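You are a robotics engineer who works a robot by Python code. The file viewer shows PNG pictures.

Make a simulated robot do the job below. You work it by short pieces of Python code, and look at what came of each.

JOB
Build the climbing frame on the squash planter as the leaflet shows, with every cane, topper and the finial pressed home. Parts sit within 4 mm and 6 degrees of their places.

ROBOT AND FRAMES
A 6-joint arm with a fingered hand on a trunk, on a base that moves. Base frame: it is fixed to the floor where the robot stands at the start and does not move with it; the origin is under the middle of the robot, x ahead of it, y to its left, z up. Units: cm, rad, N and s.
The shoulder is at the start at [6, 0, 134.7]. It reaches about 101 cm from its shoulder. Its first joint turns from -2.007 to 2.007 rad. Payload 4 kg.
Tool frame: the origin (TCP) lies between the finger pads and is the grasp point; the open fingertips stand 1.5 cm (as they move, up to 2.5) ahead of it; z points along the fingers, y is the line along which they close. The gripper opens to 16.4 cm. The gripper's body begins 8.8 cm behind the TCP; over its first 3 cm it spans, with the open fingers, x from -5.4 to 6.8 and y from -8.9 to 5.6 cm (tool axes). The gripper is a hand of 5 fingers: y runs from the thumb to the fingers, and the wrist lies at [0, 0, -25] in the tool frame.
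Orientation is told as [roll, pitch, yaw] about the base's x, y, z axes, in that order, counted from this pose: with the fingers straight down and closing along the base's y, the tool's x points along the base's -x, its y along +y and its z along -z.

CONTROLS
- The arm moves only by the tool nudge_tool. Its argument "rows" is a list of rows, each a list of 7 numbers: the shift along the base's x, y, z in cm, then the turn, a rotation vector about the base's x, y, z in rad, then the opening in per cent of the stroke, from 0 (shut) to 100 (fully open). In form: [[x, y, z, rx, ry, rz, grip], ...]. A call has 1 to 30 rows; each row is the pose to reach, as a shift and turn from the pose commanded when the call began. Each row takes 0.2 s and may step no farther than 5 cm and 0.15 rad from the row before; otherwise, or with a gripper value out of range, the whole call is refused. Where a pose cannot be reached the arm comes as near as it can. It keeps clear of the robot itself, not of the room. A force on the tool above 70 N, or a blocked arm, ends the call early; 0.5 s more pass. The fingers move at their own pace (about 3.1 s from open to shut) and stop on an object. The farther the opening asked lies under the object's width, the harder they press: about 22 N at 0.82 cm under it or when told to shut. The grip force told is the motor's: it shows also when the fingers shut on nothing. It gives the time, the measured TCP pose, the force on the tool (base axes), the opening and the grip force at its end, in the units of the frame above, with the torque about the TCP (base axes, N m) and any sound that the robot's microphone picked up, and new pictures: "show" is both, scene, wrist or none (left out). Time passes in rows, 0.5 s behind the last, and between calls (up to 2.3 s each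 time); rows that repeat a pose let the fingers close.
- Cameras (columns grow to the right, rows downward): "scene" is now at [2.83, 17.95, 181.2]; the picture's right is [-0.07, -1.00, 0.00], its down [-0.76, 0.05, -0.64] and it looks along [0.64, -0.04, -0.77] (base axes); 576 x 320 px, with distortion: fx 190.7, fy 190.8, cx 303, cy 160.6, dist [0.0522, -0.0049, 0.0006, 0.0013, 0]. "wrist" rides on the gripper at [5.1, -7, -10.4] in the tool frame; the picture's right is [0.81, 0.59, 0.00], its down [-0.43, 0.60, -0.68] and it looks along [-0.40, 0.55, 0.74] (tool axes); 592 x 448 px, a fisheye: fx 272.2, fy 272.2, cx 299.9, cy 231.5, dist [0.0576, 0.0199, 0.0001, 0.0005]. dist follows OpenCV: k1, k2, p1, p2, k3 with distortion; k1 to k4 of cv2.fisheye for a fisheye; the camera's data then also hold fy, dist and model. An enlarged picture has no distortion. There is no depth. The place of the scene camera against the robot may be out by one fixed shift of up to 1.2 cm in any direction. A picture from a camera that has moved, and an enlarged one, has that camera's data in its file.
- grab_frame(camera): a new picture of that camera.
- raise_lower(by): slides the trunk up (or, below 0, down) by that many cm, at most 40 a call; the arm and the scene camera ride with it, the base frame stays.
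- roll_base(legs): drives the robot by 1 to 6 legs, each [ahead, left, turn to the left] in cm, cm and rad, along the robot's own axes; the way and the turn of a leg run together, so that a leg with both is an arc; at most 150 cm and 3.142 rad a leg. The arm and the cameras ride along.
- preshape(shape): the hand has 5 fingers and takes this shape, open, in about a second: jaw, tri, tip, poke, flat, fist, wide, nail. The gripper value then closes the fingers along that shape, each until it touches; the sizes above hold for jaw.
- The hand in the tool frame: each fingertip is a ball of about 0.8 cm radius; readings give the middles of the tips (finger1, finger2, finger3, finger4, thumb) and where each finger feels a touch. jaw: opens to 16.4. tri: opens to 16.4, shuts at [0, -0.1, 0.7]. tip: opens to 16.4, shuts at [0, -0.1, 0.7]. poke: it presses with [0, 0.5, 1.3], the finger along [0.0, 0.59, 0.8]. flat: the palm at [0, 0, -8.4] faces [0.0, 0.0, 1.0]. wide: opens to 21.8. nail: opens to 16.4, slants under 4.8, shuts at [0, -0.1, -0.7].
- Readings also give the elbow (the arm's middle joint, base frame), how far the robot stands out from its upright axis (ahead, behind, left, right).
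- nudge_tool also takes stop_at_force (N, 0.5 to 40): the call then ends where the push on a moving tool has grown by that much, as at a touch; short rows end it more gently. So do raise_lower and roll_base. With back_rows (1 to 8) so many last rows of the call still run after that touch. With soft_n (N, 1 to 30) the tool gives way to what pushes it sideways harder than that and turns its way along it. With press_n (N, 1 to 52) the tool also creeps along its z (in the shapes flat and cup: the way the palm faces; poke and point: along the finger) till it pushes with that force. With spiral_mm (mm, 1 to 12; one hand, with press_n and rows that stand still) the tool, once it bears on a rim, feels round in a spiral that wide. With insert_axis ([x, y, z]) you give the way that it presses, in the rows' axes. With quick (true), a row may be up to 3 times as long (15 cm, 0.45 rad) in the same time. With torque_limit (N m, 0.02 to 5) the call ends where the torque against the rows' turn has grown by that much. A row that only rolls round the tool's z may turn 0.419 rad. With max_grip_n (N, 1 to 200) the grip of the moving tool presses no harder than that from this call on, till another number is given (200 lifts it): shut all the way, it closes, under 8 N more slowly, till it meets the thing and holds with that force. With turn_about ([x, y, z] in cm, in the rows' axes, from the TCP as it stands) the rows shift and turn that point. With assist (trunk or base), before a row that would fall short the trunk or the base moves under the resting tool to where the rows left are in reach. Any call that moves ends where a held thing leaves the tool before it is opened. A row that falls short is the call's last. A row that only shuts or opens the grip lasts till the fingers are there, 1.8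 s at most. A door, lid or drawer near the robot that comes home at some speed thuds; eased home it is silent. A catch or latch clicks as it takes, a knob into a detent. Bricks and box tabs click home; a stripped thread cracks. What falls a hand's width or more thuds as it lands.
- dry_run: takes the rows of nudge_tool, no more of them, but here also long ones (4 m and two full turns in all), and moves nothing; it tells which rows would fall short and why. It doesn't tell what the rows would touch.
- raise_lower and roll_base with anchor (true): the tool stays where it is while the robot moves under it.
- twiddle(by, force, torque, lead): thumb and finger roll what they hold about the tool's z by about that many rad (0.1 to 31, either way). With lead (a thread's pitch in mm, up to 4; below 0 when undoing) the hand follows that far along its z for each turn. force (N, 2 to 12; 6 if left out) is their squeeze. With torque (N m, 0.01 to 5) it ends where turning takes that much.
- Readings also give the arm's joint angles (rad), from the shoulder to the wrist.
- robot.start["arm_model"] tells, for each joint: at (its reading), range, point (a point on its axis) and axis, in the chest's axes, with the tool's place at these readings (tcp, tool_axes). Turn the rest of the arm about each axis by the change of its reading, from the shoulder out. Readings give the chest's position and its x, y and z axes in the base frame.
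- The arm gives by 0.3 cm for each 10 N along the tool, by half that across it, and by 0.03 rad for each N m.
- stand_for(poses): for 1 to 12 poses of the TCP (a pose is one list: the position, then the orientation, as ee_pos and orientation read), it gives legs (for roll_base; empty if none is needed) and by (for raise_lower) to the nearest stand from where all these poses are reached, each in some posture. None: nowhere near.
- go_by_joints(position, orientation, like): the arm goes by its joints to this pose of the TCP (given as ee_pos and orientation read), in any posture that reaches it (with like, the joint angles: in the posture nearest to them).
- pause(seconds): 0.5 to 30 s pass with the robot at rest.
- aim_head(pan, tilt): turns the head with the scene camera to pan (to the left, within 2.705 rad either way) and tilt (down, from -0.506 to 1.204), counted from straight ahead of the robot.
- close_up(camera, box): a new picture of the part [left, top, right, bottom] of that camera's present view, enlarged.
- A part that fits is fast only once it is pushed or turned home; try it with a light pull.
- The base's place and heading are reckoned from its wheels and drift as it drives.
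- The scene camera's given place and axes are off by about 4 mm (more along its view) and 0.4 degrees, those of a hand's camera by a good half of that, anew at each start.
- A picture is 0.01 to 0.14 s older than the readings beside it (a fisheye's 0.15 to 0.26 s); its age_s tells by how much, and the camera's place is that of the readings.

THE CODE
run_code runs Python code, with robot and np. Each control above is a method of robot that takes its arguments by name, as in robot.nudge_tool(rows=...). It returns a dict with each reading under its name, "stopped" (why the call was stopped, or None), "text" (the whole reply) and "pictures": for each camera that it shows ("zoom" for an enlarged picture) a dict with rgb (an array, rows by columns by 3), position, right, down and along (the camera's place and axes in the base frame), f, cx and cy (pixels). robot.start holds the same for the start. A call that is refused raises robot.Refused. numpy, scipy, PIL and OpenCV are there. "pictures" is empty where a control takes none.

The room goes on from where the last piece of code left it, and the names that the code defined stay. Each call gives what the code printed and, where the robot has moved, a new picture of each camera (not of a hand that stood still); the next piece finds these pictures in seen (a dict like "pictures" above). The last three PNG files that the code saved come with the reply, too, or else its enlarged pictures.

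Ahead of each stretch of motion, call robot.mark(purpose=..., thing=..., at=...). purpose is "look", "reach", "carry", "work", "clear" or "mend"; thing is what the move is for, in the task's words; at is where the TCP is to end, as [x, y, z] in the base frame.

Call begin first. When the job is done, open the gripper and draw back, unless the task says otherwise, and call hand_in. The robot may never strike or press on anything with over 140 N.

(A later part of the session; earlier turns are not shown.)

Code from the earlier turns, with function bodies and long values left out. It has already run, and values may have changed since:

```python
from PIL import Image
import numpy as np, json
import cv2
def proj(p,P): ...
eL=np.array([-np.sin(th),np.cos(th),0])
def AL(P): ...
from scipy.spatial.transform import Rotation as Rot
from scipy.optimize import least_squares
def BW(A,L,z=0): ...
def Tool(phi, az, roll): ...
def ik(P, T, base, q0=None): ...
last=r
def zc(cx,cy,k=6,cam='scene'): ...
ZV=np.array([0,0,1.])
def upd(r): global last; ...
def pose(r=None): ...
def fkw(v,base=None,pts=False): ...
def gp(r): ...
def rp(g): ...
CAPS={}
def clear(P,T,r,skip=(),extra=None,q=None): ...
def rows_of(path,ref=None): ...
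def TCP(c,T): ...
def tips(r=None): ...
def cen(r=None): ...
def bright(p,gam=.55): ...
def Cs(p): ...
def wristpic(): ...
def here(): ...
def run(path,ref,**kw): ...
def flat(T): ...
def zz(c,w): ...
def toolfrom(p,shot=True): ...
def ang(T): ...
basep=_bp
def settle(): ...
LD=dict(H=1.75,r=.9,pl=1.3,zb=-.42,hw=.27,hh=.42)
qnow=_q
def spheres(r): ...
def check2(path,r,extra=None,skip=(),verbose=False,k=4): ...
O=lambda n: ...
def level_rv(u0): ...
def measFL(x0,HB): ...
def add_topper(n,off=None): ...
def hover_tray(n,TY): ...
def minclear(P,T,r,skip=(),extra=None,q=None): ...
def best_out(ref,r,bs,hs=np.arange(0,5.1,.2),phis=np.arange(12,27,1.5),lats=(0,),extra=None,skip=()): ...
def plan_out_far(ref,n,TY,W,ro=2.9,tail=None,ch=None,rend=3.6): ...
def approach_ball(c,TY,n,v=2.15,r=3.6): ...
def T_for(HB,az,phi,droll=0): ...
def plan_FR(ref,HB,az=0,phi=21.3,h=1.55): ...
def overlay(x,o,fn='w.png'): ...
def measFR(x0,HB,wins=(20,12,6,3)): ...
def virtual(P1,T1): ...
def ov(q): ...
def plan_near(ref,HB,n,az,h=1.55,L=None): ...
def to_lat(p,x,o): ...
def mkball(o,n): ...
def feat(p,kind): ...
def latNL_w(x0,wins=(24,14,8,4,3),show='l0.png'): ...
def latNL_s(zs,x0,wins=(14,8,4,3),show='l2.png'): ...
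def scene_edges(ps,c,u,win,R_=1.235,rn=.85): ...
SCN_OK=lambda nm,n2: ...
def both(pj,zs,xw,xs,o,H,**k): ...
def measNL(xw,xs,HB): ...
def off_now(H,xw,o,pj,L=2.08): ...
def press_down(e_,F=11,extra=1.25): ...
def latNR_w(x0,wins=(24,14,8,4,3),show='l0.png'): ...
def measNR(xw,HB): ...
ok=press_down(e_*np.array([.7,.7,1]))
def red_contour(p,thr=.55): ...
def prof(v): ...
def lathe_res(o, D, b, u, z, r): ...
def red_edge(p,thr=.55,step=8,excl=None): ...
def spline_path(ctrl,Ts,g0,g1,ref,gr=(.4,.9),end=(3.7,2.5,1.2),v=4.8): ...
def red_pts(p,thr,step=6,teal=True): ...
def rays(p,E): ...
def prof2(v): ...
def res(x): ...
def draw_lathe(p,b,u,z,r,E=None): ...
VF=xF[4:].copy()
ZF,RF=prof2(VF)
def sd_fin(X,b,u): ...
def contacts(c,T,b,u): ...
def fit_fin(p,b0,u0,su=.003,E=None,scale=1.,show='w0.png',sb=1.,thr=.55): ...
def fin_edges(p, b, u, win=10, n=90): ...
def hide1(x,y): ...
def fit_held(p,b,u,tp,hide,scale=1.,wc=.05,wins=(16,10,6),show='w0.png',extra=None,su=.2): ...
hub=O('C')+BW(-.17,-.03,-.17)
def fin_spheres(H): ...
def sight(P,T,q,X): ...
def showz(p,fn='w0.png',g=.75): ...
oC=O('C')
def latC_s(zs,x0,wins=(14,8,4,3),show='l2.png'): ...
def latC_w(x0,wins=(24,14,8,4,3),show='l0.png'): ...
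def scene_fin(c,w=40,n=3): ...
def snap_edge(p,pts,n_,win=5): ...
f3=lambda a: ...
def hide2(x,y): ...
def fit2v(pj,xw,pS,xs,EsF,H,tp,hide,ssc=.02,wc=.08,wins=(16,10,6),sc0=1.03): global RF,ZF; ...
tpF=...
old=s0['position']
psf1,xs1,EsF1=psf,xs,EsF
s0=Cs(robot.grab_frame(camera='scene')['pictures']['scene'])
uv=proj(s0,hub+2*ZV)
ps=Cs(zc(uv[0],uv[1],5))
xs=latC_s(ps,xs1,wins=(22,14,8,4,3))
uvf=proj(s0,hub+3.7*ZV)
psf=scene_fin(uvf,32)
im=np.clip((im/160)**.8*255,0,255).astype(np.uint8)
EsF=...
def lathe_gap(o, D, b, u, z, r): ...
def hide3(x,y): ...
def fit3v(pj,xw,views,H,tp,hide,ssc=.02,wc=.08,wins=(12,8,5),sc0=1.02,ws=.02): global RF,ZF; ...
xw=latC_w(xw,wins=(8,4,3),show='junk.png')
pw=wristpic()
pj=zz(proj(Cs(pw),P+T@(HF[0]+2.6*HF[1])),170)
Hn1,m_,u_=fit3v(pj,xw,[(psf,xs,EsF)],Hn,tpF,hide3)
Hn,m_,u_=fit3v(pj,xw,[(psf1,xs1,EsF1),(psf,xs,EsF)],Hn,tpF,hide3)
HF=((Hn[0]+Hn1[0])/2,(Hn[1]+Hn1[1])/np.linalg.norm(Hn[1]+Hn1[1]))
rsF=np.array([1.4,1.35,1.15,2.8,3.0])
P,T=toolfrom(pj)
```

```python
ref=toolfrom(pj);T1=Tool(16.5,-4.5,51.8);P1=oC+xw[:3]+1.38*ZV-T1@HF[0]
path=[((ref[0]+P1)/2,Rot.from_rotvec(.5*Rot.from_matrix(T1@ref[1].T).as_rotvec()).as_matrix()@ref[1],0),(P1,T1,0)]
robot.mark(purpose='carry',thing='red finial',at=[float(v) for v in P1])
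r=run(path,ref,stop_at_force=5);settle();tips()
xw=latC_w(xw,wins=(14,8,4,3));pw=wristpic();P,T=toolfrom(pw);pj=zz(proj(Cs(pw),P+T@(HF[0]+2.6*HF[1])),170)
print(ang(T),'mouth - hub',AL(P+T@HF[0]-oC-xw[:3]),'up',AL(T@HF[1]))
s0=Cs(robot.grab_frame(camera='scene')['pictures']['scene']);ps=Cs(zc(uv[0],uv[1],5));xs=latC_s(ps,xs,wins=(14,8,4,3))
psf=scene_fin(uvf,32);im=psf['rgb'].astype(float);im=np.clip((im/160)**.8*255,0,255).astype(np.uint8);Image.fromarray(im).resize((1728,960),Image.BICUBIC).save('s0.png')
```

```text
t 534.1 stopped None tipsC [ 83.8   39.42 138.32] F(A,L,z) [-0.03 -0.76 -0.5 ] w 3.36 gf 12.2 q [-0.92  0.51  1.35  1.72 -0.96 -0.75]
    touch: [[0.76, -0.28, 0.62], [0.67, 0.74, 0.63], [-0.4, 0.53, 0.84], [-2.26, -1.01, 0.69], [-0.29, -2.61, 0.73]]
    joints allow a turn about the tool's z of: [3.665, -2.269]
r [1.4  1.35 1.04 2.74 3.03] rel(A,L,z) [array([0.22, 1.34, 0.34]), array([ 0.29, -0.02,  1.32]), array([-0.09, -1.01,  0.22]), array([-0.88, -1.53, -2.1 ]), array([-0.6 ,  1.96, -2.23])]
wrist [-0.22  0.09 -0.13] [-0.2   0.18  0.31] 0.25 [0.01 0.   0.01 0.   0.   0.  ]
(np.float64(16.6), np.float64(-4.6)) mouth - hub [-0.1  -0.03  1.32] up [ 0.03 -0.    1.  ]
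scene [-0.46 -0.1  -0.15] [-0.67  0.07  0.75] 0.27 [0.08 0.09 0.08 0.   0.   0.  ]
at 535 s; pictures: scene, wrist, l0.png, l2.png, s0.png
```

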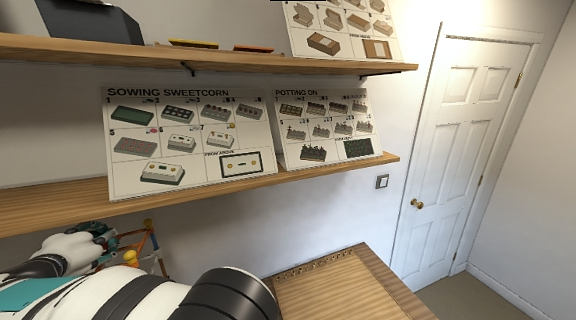

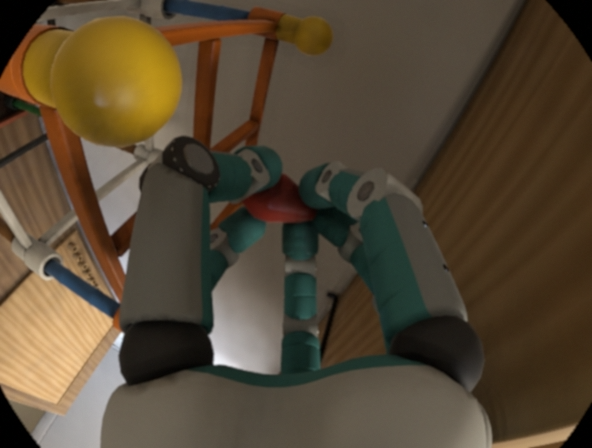

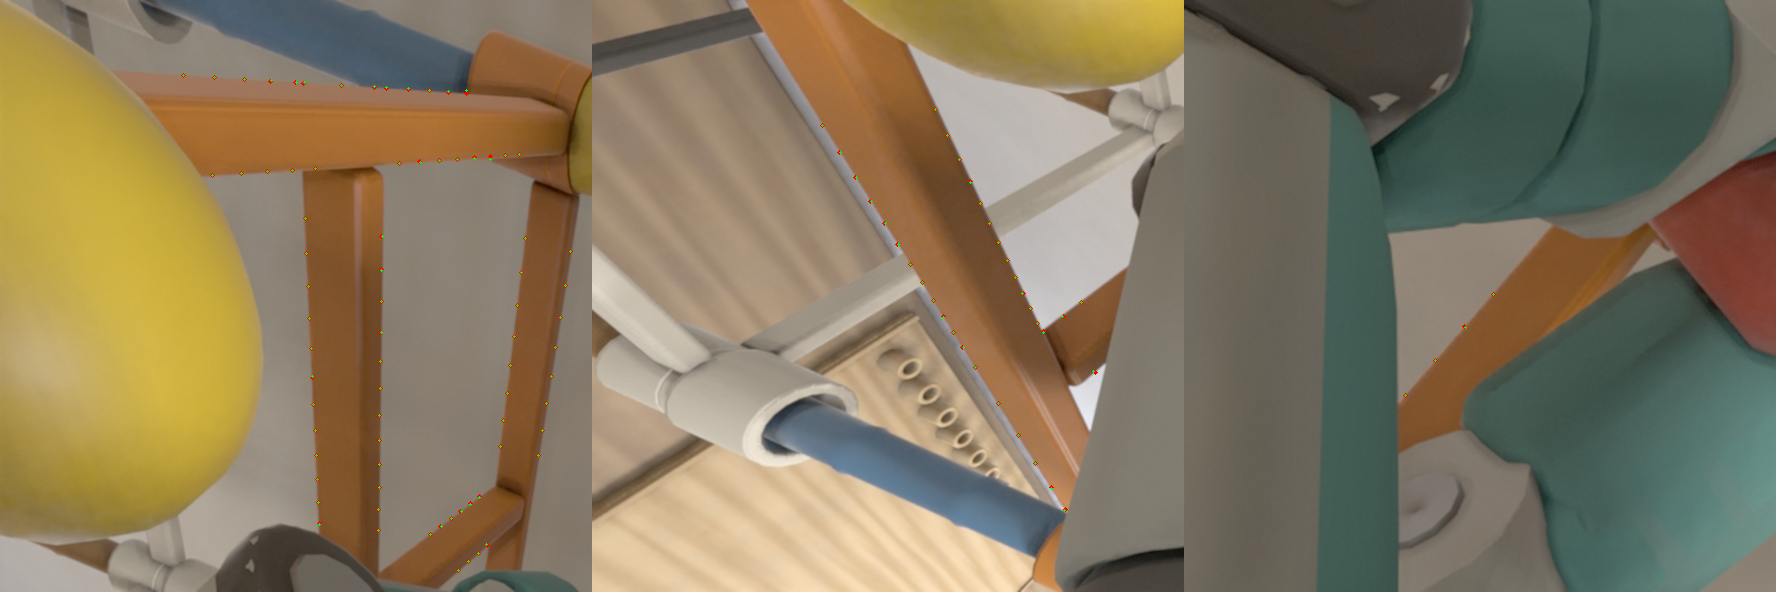

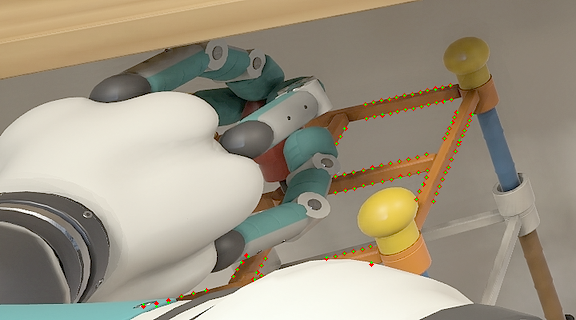

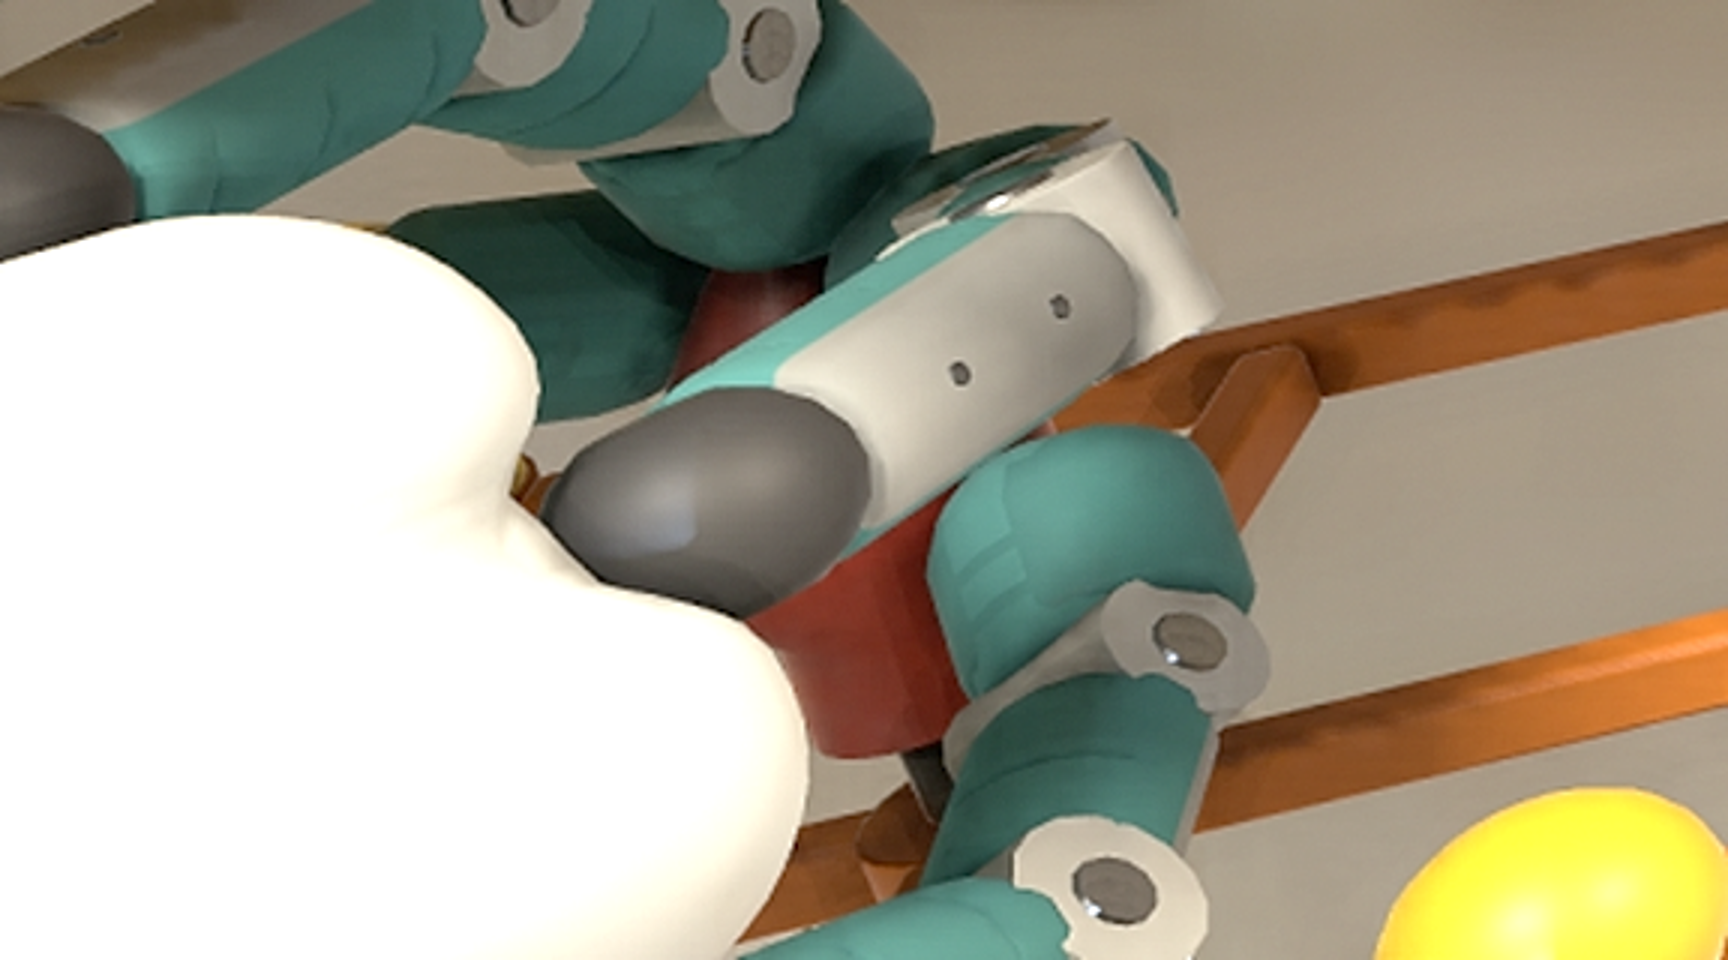

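```python
EsF=np.r_[snap_edge(psf,f3(np.linspace((806,712),(816,738),3)),(-.94,.33),2.4),snap_edge(psf,f3([(832,753),(845,757),(860,758),(875,757),(888,755)]),(0.0,1),4)]
Hc,m_,u_=fit3v(pj,xw,[(psf,xs,EsF)],HF,tpF,hide3,sc0=1.014,ssc=.006,wins=(8,5))
pS=to_lat(psf,xs,oC);Z0,R0=prof2(VF)
img=np.array(Image.fromarray(np.clip((psf['rgb'].astype(float)/160)**.8*255,0,255).astype(np.uint8)).resize((576*6,320*6),Image.BICUBIC))
def ring(c,r,col,u=ZV):
    e1=np.cross(u,eL);e1/=np.linalg.norm(e1);e2=np.cross(u,e1)
    for a in np.linspace(0,2*np.pi,60): cv2.circle(img,tuple(np.round((proj(pS,c+r*(np.cos(a)*e1+np.sin(a)*e2))+.5)*6-.5).astype(int).tolist()),2,col,-1)
ring(oC,.36,(0,255,0));ring(oC+1.08*ZV,.36,(0,255,0));ring(oC,.95,(0,255,255));ring(oC+m_,R0[0]*1.014,(0,0,255),u_);ring(oC+m_+1.22*u_,R0[0]*1.014,(0,0,255),u_)
Image.fromarray(img[1100:1900,1400:2400]).save('s0.png');print(LD)
```

```text
cost 12.4 scale 1.011 edge 0.011 57 scene res [-0.    0.01  0.01 -0.   -0.01 -0.01 -0.01 -0.01] touch [ 0.02 -0.04  0.06  0.08 -0.01]
mouth - hub [-0.08 -0.04  1.33] up [0.01 0.01 1.  ] H (array([-2.49, -3.35,  1.93]), array([ 0.6 ,  0.75, -0.28])) level phi 16.2 roll 51.1
{'H': 2.03, 'r': 0.9, 'pl': 1.08, 'zb': -0.49, 'hw': 0.26, 'hh': 0.43}
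at 535 s; pictures: w0.png, s0.png
```

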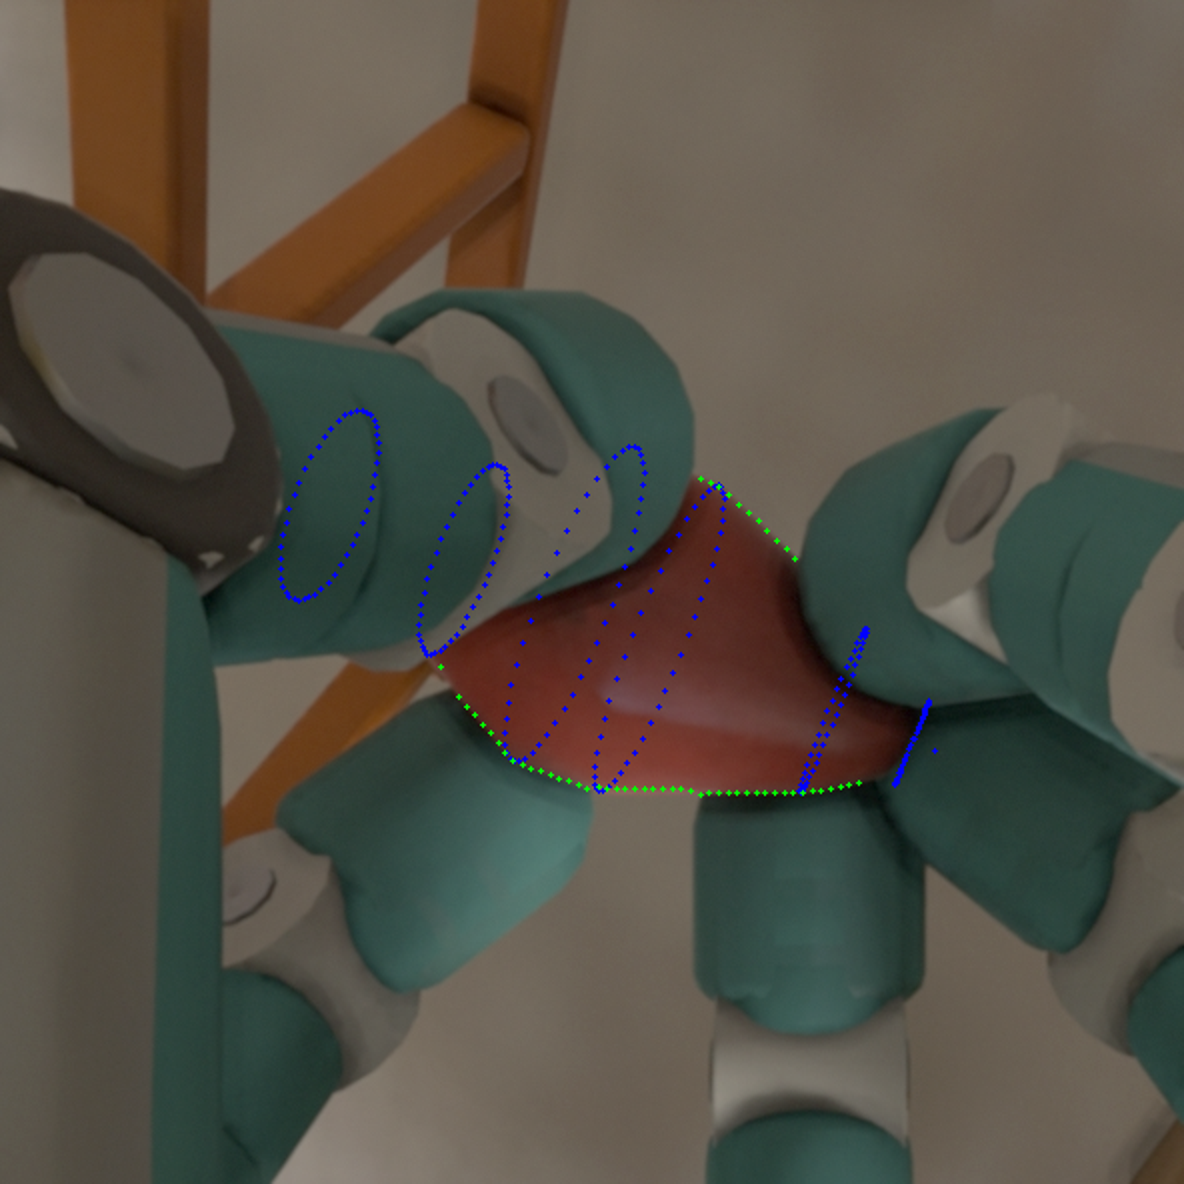

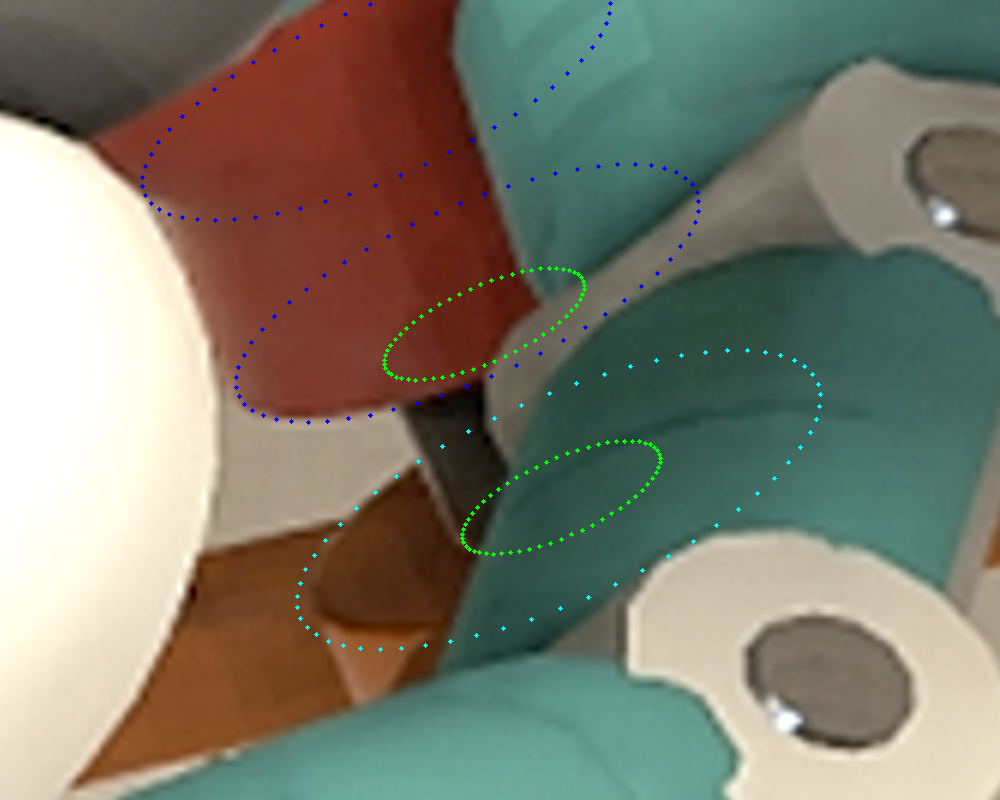

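```python
e_=(m_+(P+T@HF[0]-oC-xw[:3]))/2;print(AL(e_))
robot.mark(purpose='work',thing='red finial',at=[float(v) for v in pose()[0]-e_])
ok=press_down(e_);print(ok);settle();print(last['text'].split('mean force')[1][:25]);tips()
xw2=latC_w(xw,wins=(14,8,4,3));pw=wristpic();P,T=toolfrom(pw);pj=zz(proj(Cs(pw),P+T@(HF[0]+2.6*HF[1])),170);showz(pj)
print(ang(T),'mouth - hub',AL(P+T@HF[0]-oC-xw2[:3]),'up',AL(T@HF[1]))
psf=scene_fin(uvf,32);im=psf['rgb'].astype(float);im=np.clip((im/160)**.8*255,0,255).astype(np.uint8);Image.fromarray(im).resize((1728,960),Image.BICUBIC).save('s0.png')
```

```text
[-0.09 -0.04  1.33]
Traceback (most recent call last):
  File "code307", line 2, in <module>
    robot.mark(purpose='work',thing='red finial',at=[float(v) for v in pose()[0]-e_])
                                                                       ~~~~^^
  File "code17", line 7, in pose
    r=r or last;return np.array(r['ee_pos'],float),Tof(r['orientation'])
                                                   ~~~^^^^^^^^^^^^^^^^^^
  File "code9", line 5, in Tof
    def Tof(ori): return Rot.from_euler('xyz',ori).as_matrix()@R0
                         ~~~~~~~~~~~~~~~~~~~~~~~~~~~~~~~~~~~~~^~~
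ValueError: matmul: Input operand 1 has a mismatch in its core dimension 0, with gufunc signature (n?,k),(k,m?)->(n?,m?) (size 7 is different from 3)
at 535 s; pictures: none, as the robot has not moved
```

```python
R0=np.diag([-1.,1.,-1.])
import types,dis
def gl(code):
    s={i.argval for i in dis.get_instructions(code) if i.opname=='LOAD_GLOBAL'}
    for c in code.co_consts:
        if isinstance(c,types.CodeType): s|=gl(c)
    return s
seen_=set();todo=['press_down','pose','cen','run','check2','clear','toolfrom','Cs','latC_w','latC_s','spline_path','brief','tips','here','zc','best_out','curve','retime']
data={}
while todo:
    n=todo.pop()
    if n in seen_ or n not in globals(): continue
    seen_.add(n);v=globals()[n]
    if isinstance(v,types.FunctionType) and v.__globals__ is globals(): todo+=list(gl(v.__code__))
    elif not isinstance(v,(types.ModuleType,types.FunctionType,type)): data[n]=v
for n,v in data.items(): print(n,type(v).__name__,getattr(v,'shape',''))
print(AL(cen()),ang(pose()[1]),ang(toolfrom(pw)[1]))
```

```text
last dict 
idx list 
rng ndarray (7, 2)
AM dict 
eA ndarray (3,)
eL ndarray (3,)
FA ndarray (5,)
BOX dict 
CAPS dict 
ZV ndarray (3,)
robot Robot <function Robot.__getattr__.<locals>.call at 0x7f03b3e99a80>
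R0 ndarray (3, 3)
CAMR ndarray (3, 3)
SHOT dict 
CAMP ndarray (3,)
RD dict 
LD dict 
PT dict 
oC ndarray (3,)
XD ndarray (6,)
CAL dict 
[ 83.99  39.35 138.43] (np.float64(16.5), np.float64(-4.6)) (np.float64(16.6), np.float64(-4.6))
at 535 s; pictures: none, as the robot has not moved
```

```python
print(AL(e_))
robot.mark(purpose='work',thing='red finial',at=[float(v) for v in pose()[0]-e_])
ok=press_down(e_);print(ok);settle();print(last['text'].split('mean force')[1][:25]);tips()
xw2=latC_w(xw,wins=(14,8,4,3));pw=wristpic();P,T=toolfrom(pw);pj=zz(proj(Cs(pw),P+T@(HF[0]+2.6*HF[1])),170);showz(pj)
print(ang(T),'mouth - hub',AL(P+T@HF[0]-oC-xw2[:3]),'up',AL(T@HF[1]))
psf=scene_fin(uvf,32);im=psf['rgb'].astype(float);im=np.clip((im/160)**.8*255,0,255).astype(np.uint8);Image.fromarray(im).resize((1728,960),Image.BICUBIC).save('s0.png')
```

```text
[-0.09 -0.04  1.33]
t 537.8 stopped stopped in row 13: the force on the tool changed by as much as was asked; the commanded pose now lies on the row's line, as far along as the tool got tipsC [ 84.01  39.35 137.07] F(A,L,z) [-1.47 -0.3   2.6 ] w 3.36 gf 11.5 q [-0.92  0.52  1.38  1.68 -0.95 -0.69]
    touch: [[0.8, -0.34, 0.75], [0.64, 0.68, 0.61], [-0.4, 0.52, 0.81], [-2.25, -0.95, 0.69], [-0.26, -2.57, 0.6]]
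    joints allow a turn about the tool's z of: [3.665, -2.269]
    heard: snap
    stopped in row 13: the force on the tool changed by as much as was asked; the commanded pose now lies on the row's line, as far along as the tool got
r [1.4  1.35 1.04 2.89 2.86] rel(A,L,z) [array([0.21, 1.34, 0.35]), array([ 0.27, -0.03,  1.32]), array([-0.09, -1.01,  0.22]), array([-0.96, -1.6 , -2.22]), array([-0.58,  1.84, -2.12])]
went down 1.36 of 1.33
True
: [-0.34, -0.38, 3.22]
ft
r [1.4  1.35 1.04 2.89 2.86] rel(A,L,z) [array([0.21, 1.34, 0.34]), array([ 0.28, -0.02,  1.32]), array([-0.09, -1.01,  0.22]), array([-0.98, -1.61, -2.2 ]), array([-0.6 ,  1.83, -2.12])]
wrist [ 0.   -0.02 -0.34] [ 0.24 -0.21  0.7 ] 0.27 [0.03 0.01 0.02 0.   0.   0.  ]
(np.float64(16.3), np.float64(-4.6)) mouth - hub [-0.14  0.01  0.06] up [0.02 0.   1.  ]
at 538 s; pictures: scene, wrist, l0.png, w0.png, s0.png
```

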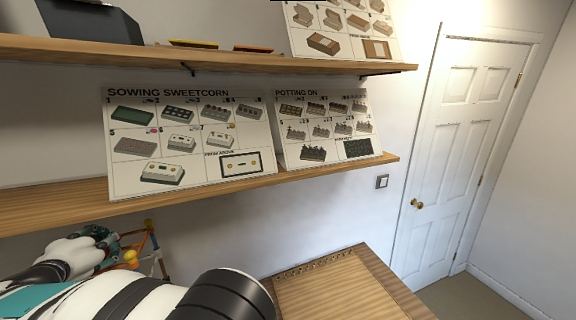

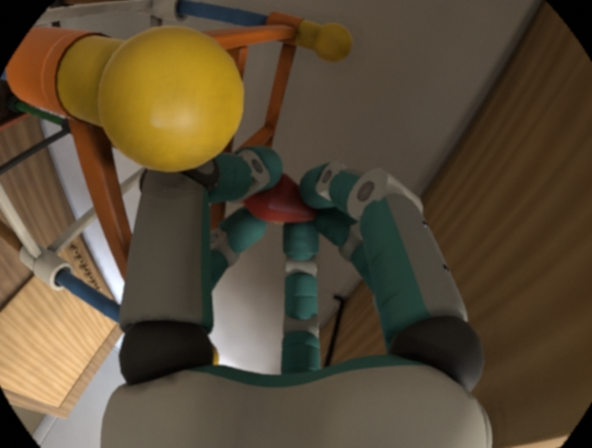

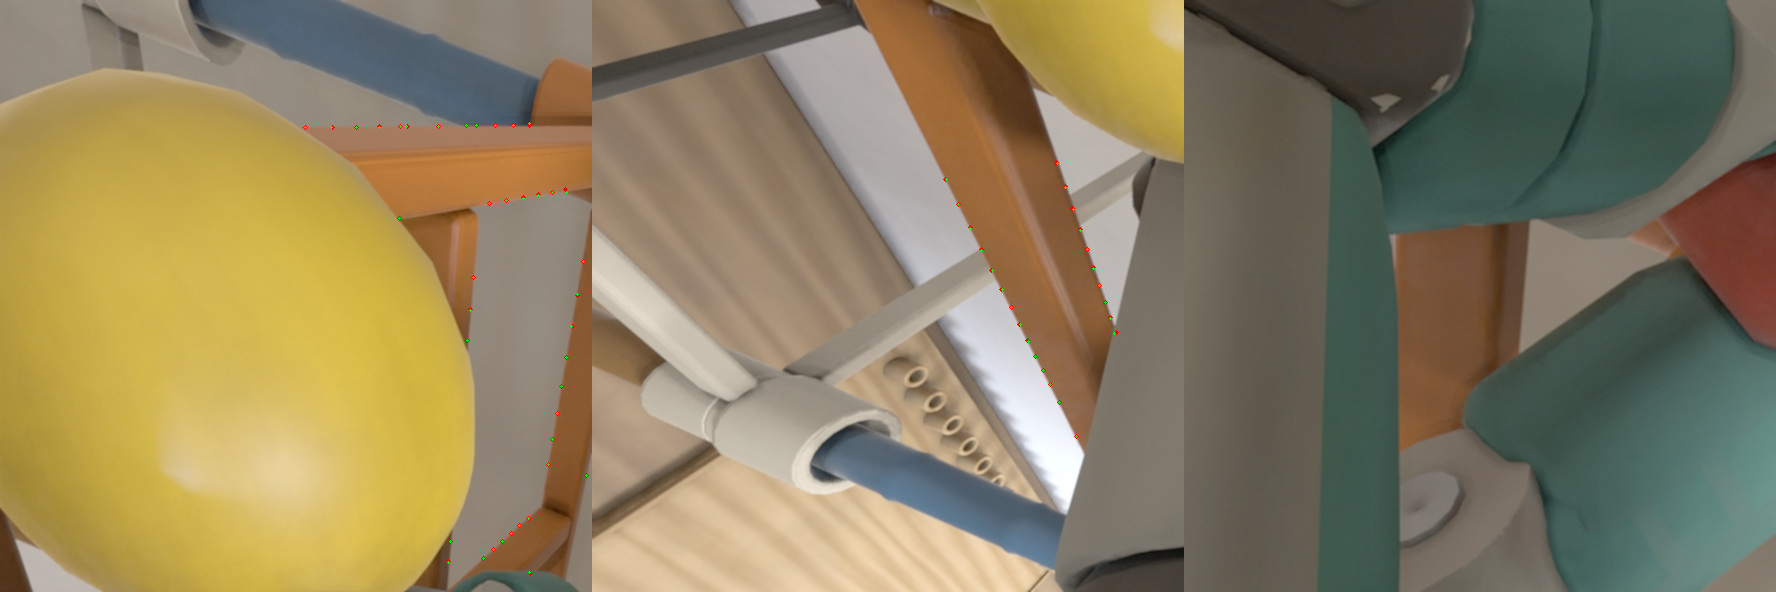

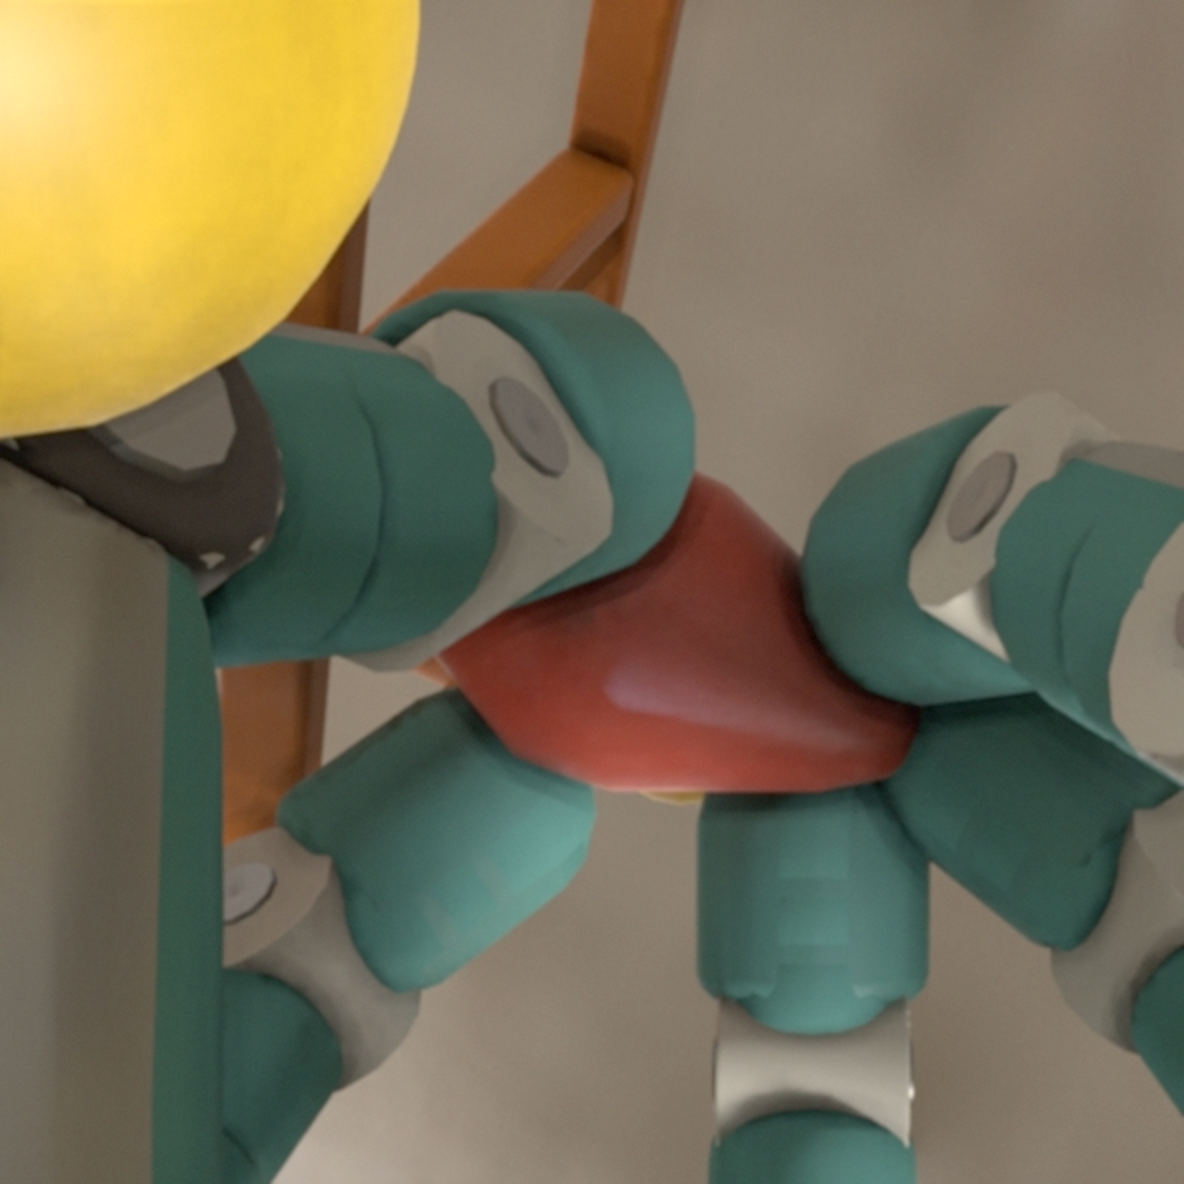

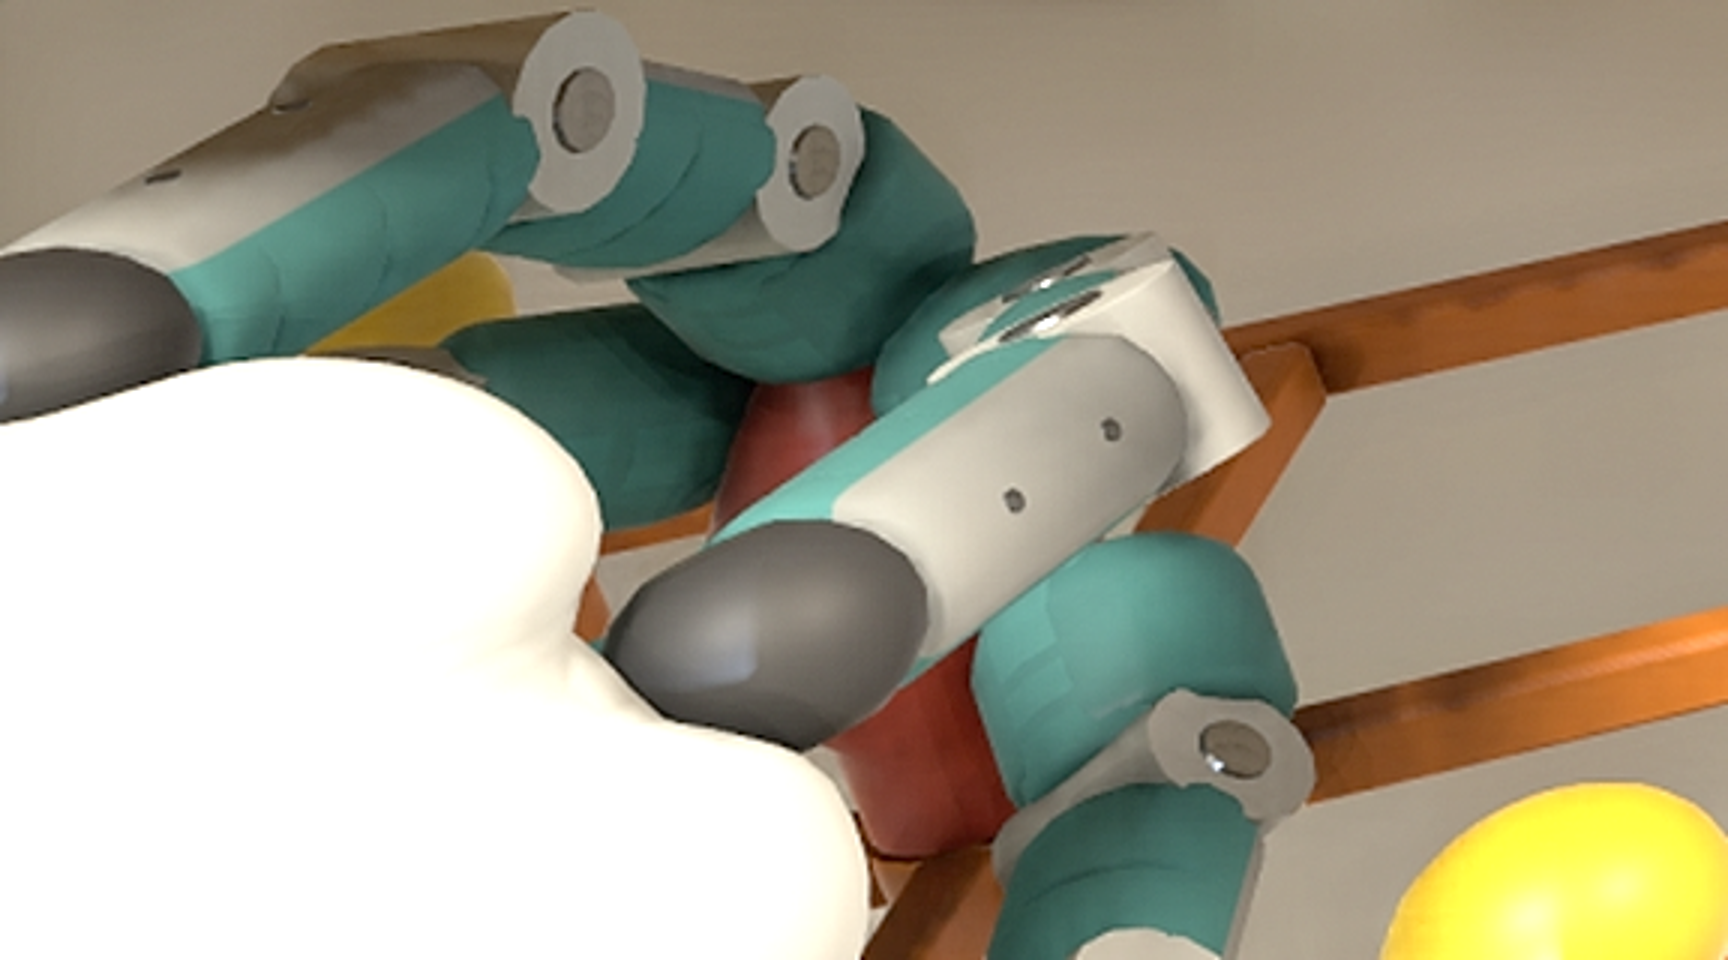

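```python
ref=toolfrom(pw);c0=ref[0]+.7*ref[1][:,2];ph0,az0=ang(ref[1]);ro0=np.degrees(np.arctan2(ref[1][2,1],ref[1][2,0]));f=flat(ref[1])
bF=ref[0]+ref[1]@HF[0];sh=xw2[:3]+BW(-.1,0,.05)
W=[(0,0,ph0,3.1),(0,.05,ph0+.5,3.45),(.15,.2,19,3.5),(.9,.6,20.5,3.5),(2.4,1.0,21,3.5),(5,1.4,20.5,3.5),(8.5,1.9,20,3.5)]
head=[(TCP(c0-b*f+h*ZV,Tool(phi,az0,ro0)),Tool(phi,az0,ro0),gp(r_)) for b,h,phi,r_ in W]
cc=c0-8.5*f+1.9*ZV
def sight2(P,T,q,X,r_=3.5):
    S=spheres(r_);C=P+S[:,:3]@T.T;rad=S[:,3].copy();o=fkw(q,pts=True)[2]
    C=np.r_[C,[o[5]+(o[3]-o[5])*t for t in np.linspace(0,1,9)],[o[3]+(o[1]-o[3])*t for t in np.linspace(0,1,9)]];rad=np.r_[rad,np.linspace(5.5,8.5,9),[8.5]*9]
    cam=s0['position'];d=cam-X;L=np.linalg.norm(d);d/=L;t=np.clip((C-X)@d,0,L);return round(float((np.linalg.norm(C-X-t[:,None]*d,axis=1)-rad).min()),1)
for end in(BW(76,10,120),BW(77,0,112),BW(75,-8,106),BW(73,-15,102)):
    ctrl=[cc,cc+BW(-5,-1,.5),BW(70.5,24,134),BW(79,9,119) if AL(end)[1]<5 else BW(74,15,125),end];Ts=[(20,az0,ro0),(20,az0,ro0),(20,4,52),(20,10,53),(21,14,54)]
    path=head+spline_path(ctrl,Ts,gp(3.5),gp(4.5),ref,v=4.7)
    q=qnow()
    for p_,t_,_ in path: q,e=ik(p_,t_,basep(),q)
    print(AL(end),len(path),q,[sight2(p_,t_,q,X) for X in(oC+3*ZV,O('NR'),O('NL'),O('NR')-20*ZV,O('NR')-38*ZV)])
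for p_,t_,g_ in path[:14]:
    S=spheres(rp(g_));X=p_+S[:,:3]@t_.T;cl=clear(p_-sh,t_,rp(g_),('shelf','LpC'));cl['shelf']=clear(p_,t_,rp(g_))['shelf']
    print(AL(p_+.7*t_[:,2]),'finial',round((sd_fin(X,bF,ZV)[0]-S[:,3]).min(),2),sorted([(round(float(v),2),n) for n,v in cl.items()])[:3])
```

```text
[ 76.  10. 120.] 17 [-0.35  0.04  2.48  0.18 -0.59  0.51] [10.6, 9.7, 11.0, 8.3, 7.3]
[ 77.   0. 112.] 20 [-0.03  0.27  2.51 -0.26 -0.86  0.73] [13.6, 12.2, 14.7, 10.7, 9.9]
[ 75.  -8. 106.] 22 [ 0.23  0.47  2.51 -0.52 -1.06  0.71] [20.4, 18.7, 21.9, 17.3, 16.1]
[ 73. -15. 102.] 24 [ 0.48  0.62  2.45 -0.74 -1.15  0.68] [27.7, 25.7, 29.0, 23.2, 21.3]
[ 83.9   39.36 136.93] finial -0.22 [(0.11, 'Lb0'), (1.06, 'tNL'), (1.28, 'Lc3')]
[ 83.9   39.36 136.98] finial 0.07 [(0.02, 'Lb0'), (0.95, 'tNL'), (1.12, 'Lc3')]
[ 83.75  39.37 137.13] finial 0.15 [(0.22, 'Lb0'), (0.85, 'tNL'), (1.35, 'Lc1')]
[ 83.    39.43 137.53] finial 0.6 [(0.64, 'tNL'), (0.73, 'Lb0'), (1.21, 'shelf')]
[ 81.51  39.55 137.93] finial 1.8 [(0.71, 'tNL'), (1.12, 'shelf'), (1.27, 'Lb0')]
[ 78.92  39.76 138.33] finial 3.5 [(0.79, 'shelf'), (1.61, 'tNL'), (1.9, 'Lb0')]
[ 75.43  40.04 138.83] finial 3.5 [(1.31, 'shelf'), (3.05, 'tNL'), (3.41, 'Lb0')]
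[ 71.81  37.61 138.59] finial 3.5 [(4.21, 'shelf'), (4.81, 'tNR'), (5.56, 'tnNR')]
[ 70.55  33.52 137.36] finial 3.5 [(4.94, 'tNR'), (5.48, 'tnNR'), (5.95, 'shelf')]
[ 70.56  29.32 135.78] finial 3.5 [(4.01, 'tNR'), (5.02, 'tnNR'), (5.51, 'LsNR')]
[ 71.19  25.39 133.69] finial 3.5 [(4.15, 'tNR'), (4.73, 'tnNR'), (5.29, 'LsNR')]
[ 72.27  21.81 131.2 ] finial 3.5 [(6.18, 'tNR'), (6.48, 'tnNR'), (6.6, 'LsNR')]
[ 73.67  18.54 128.45] finial 3.5 [(8.59, 'LsNR'), (8.74, 'tNR'), (8.75, 'tnNR')]
[ 75.24  15.51 125.53] finial 3.5 [(10.98, 'LsNR'), (11.17, 'bNR'), (11.25, 'tnNR')]
at 538 s; pictures: none, as the robot has not moved
```

```python
W=[(0,0,ph0,3.4),(0,0,ph0,3.4),(.15,.2,19,3.5),(.9,.55,20.3,3.5),(2.4,.95,20.5,3.5),(5,1.3,20,3.5),(8.5,1.8,20,3.5)]
head=[(TCP(c0-b*f+h*ZV,Tool(phi,az0,ro0)),Tool(phi,az0,ro0),gp(r_)) for b,h,phi,r_ in W];head[0]=head[1]=(ref[0],ref[1],gp(3.4))
robot.mark(purpose='clear',thing='red finial',at=[float(v) for v in head[-1][0]])
r=run(head,ref,stop_at_force=6);settle();tips()
pw=wristpic();Image.fromarray(bright(pw,.7)['rgb']).resize((1184,896),Image.LANCZOS).save('w.png')
```

```text
t 543.7 stopped None tipsC [ 75.7   40.35 138.98] F(A,L,z) [-0.76  0.03  0.  ] w 5.43 gf 0.0 q [-1.04  0.39  1.47  1.81 -1.06 -0.76]
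    joints allow a turn about the tool's z of: [3.665, -2.269]
r [3.54 3.49 3.48 3.5  3.54] rel(A,L,z) [array([0.7 , 3.28, 1.14]), array([ 1.18, -0.12,  3.28]), array([ 0.08, -3.38,  0.83]), array([-1.06, -1.79, -2.81]), array([-0.81,  2.28, -2.58])]
at 544 s; pictures: scene, wrist, w.png
```

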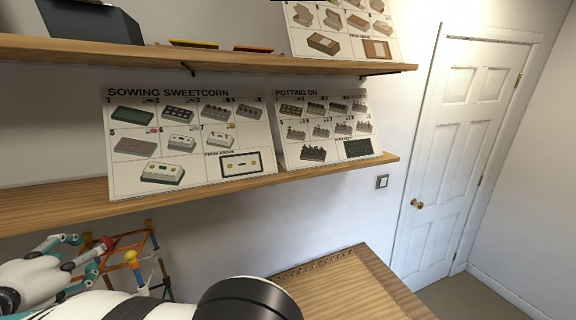

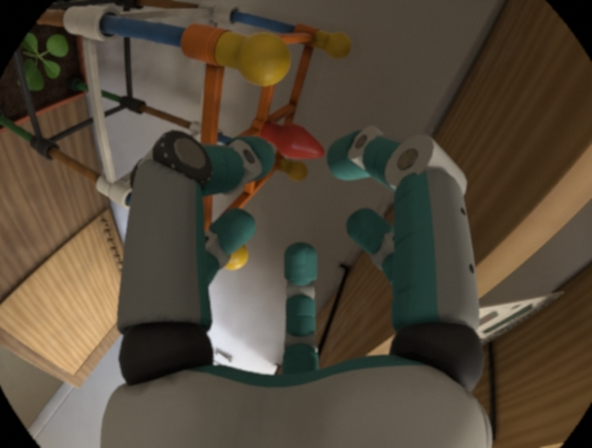

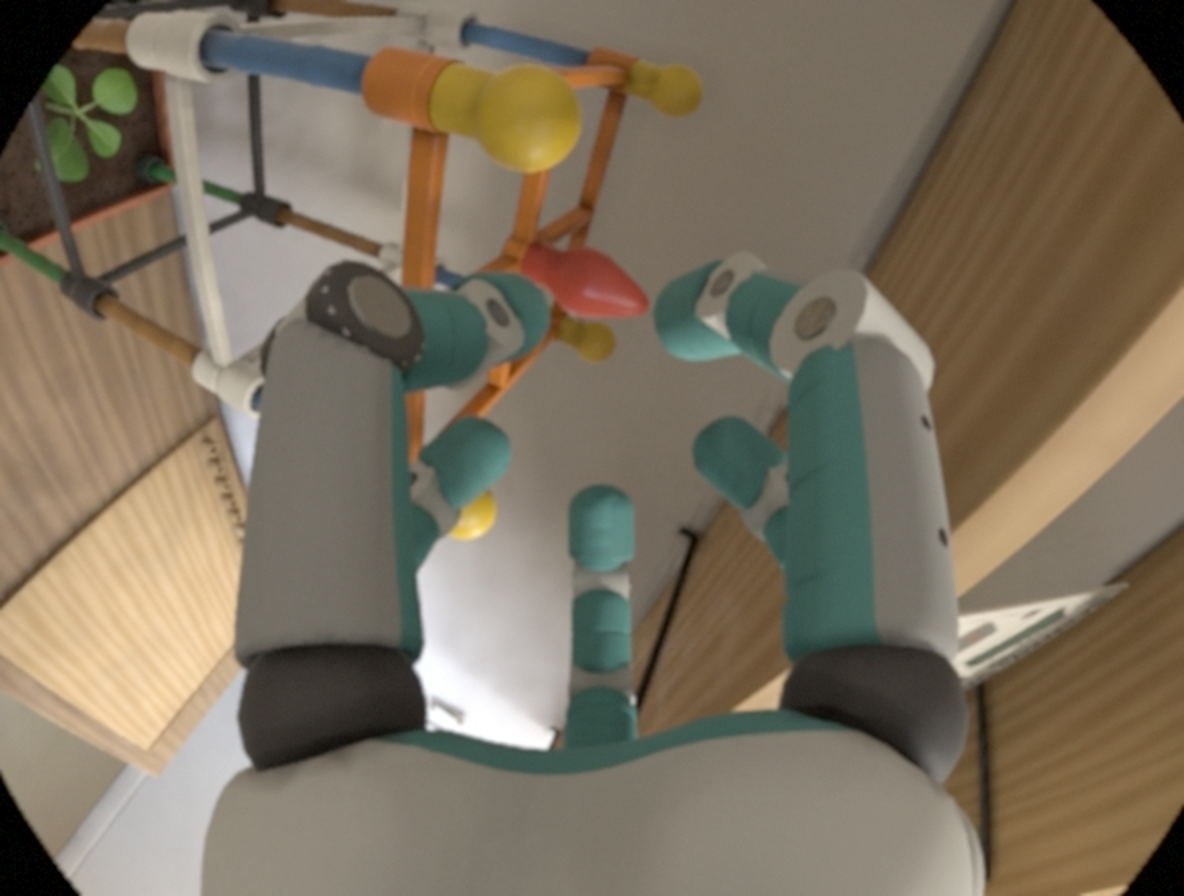

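```python
z1=zz((285,138),100);showz(z1,'w0.png');z2=zz((225,50),150);showz(z2,'w1.png')
CAPS['fin']=(bF+1*ZV,bF+4*ZV,1.4)
ref=here();cc=ref[0]+.7*ref[1][:,2];ph0,az0=ang(ref[1])
ctrl=[cc,cc+BW(-5,-1,.5),BW(70.5,24,134),BW(75,14,124),BW(77.5,8,119)];Ts=[(ph0,az0,ro0),(ph0,az0,ro0),(20,4,52),(20,10,53),(21,12,54)]
path=spline_path(ctrl,Ts,gp(3.5),100,ref,v=4.7,gr=(.55,1))
check2(path,None,verbose=True)
print(robot.dry_run(rows=rows_of(path,ref))['text'])
```

```text
0 [ 72.08  38.09 138.74] [-1.07  0.28  1.64  1.79 -1.06 -0.7 ] [(3.9, 'shelf'), (4.9, 'tNR'), (5.5, 'Lb0')]
1 [ 70.73  34.16 137.57] [-1.05  0.16  1.82  1.73 -0.99 -0.63] [(4.8, 'tNR'), (5.4, 'tnNR'), (5.7, 'shelf')]
2 [ 70.57  30.09 136.12] [-1.    0.06  1.98  1.66 -0.9  -0.57] [(4.2, 'tNR'), (5.2, 'tnNR'), (5.5, 'LsNR')]
3 [ 70.86  26.17 134.29] [-0.92 -0.02  2.13  1.56 -0.8  -0.5 ] [(4.1, 'tNR'), (4.8, 'tnNR'), (5.4, 'LsNR')]
4 [ 71.53  22.54 132.01] [-0.83 -0.07  2.24  1.41 -0.7  -0.4 ] [(6.2, 'tNR'), (6.5, 'tnNR'), (6.6, 'LsNR')]
5 [ 72.61  19.31 129.31] [-0.73 -0.09  2.33  1.2  -0.62 -0.23] [(8.0, 'LsNR'), (8.0, 'tNR'), (8.0, 'tnNR')]
6 [ 73.93  16.35 126.41] [-0.62 -0.06  2.39  0.92 -0.57 -0.01] [(9.5, 'LsNR'), (9.6, 'bNR'), (9.8, 'tnNR')]
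7 [ 75.26  13.3  123.59] [-0.51 -0.02  2.44  0.62 -0.56  0.22] [(11.0, 'R2NR'), (11.2, 'bNR'), (11.7, 'LsNR')]
8 [ 76.38  10.67 121.27] [-0.41  0.03  2.45  0.37 -0.58  0.4 ] [(12.2, 'R2NR'), (12.7, 'bNR'), (13.0, 'R2bar0')]
9 [ 77.14   8.86 119.72] [-0.34  0.07  2.46  0.22 -0.6   0.5 ] [(13.3, 'R2NR'), (13.9, 'R2bar0'), (13.9, 'R2bar3')]
10 [ 77.5   8.  119. ] [-0.31  0.09  2.46  0.16 -0.62  0.54] [(13.9, 'R2NR'), (14.4, 'R2bar0'), (14.4, 'R2bar3')]
rows 11 max dq 0.3 ik 0.0 [('shelf', (3.91, 0)), ('tNR', (4.15, 3)), ('tnNR', (4.79, 3)), ('LsNR', (5.41, 3))]
every row is in reach
fingertips at the last pose, as now bent (base frame): [[65.0, 43.0, 119.7], [67.6, 41.0, 122.0], [69.0, 37.7, 119.6], [67.1, 38.0, 116.0], [64.6, 41.2, 116.0]]
at 544 s; pictures: scene, wrist, w0.png, w1.png
```

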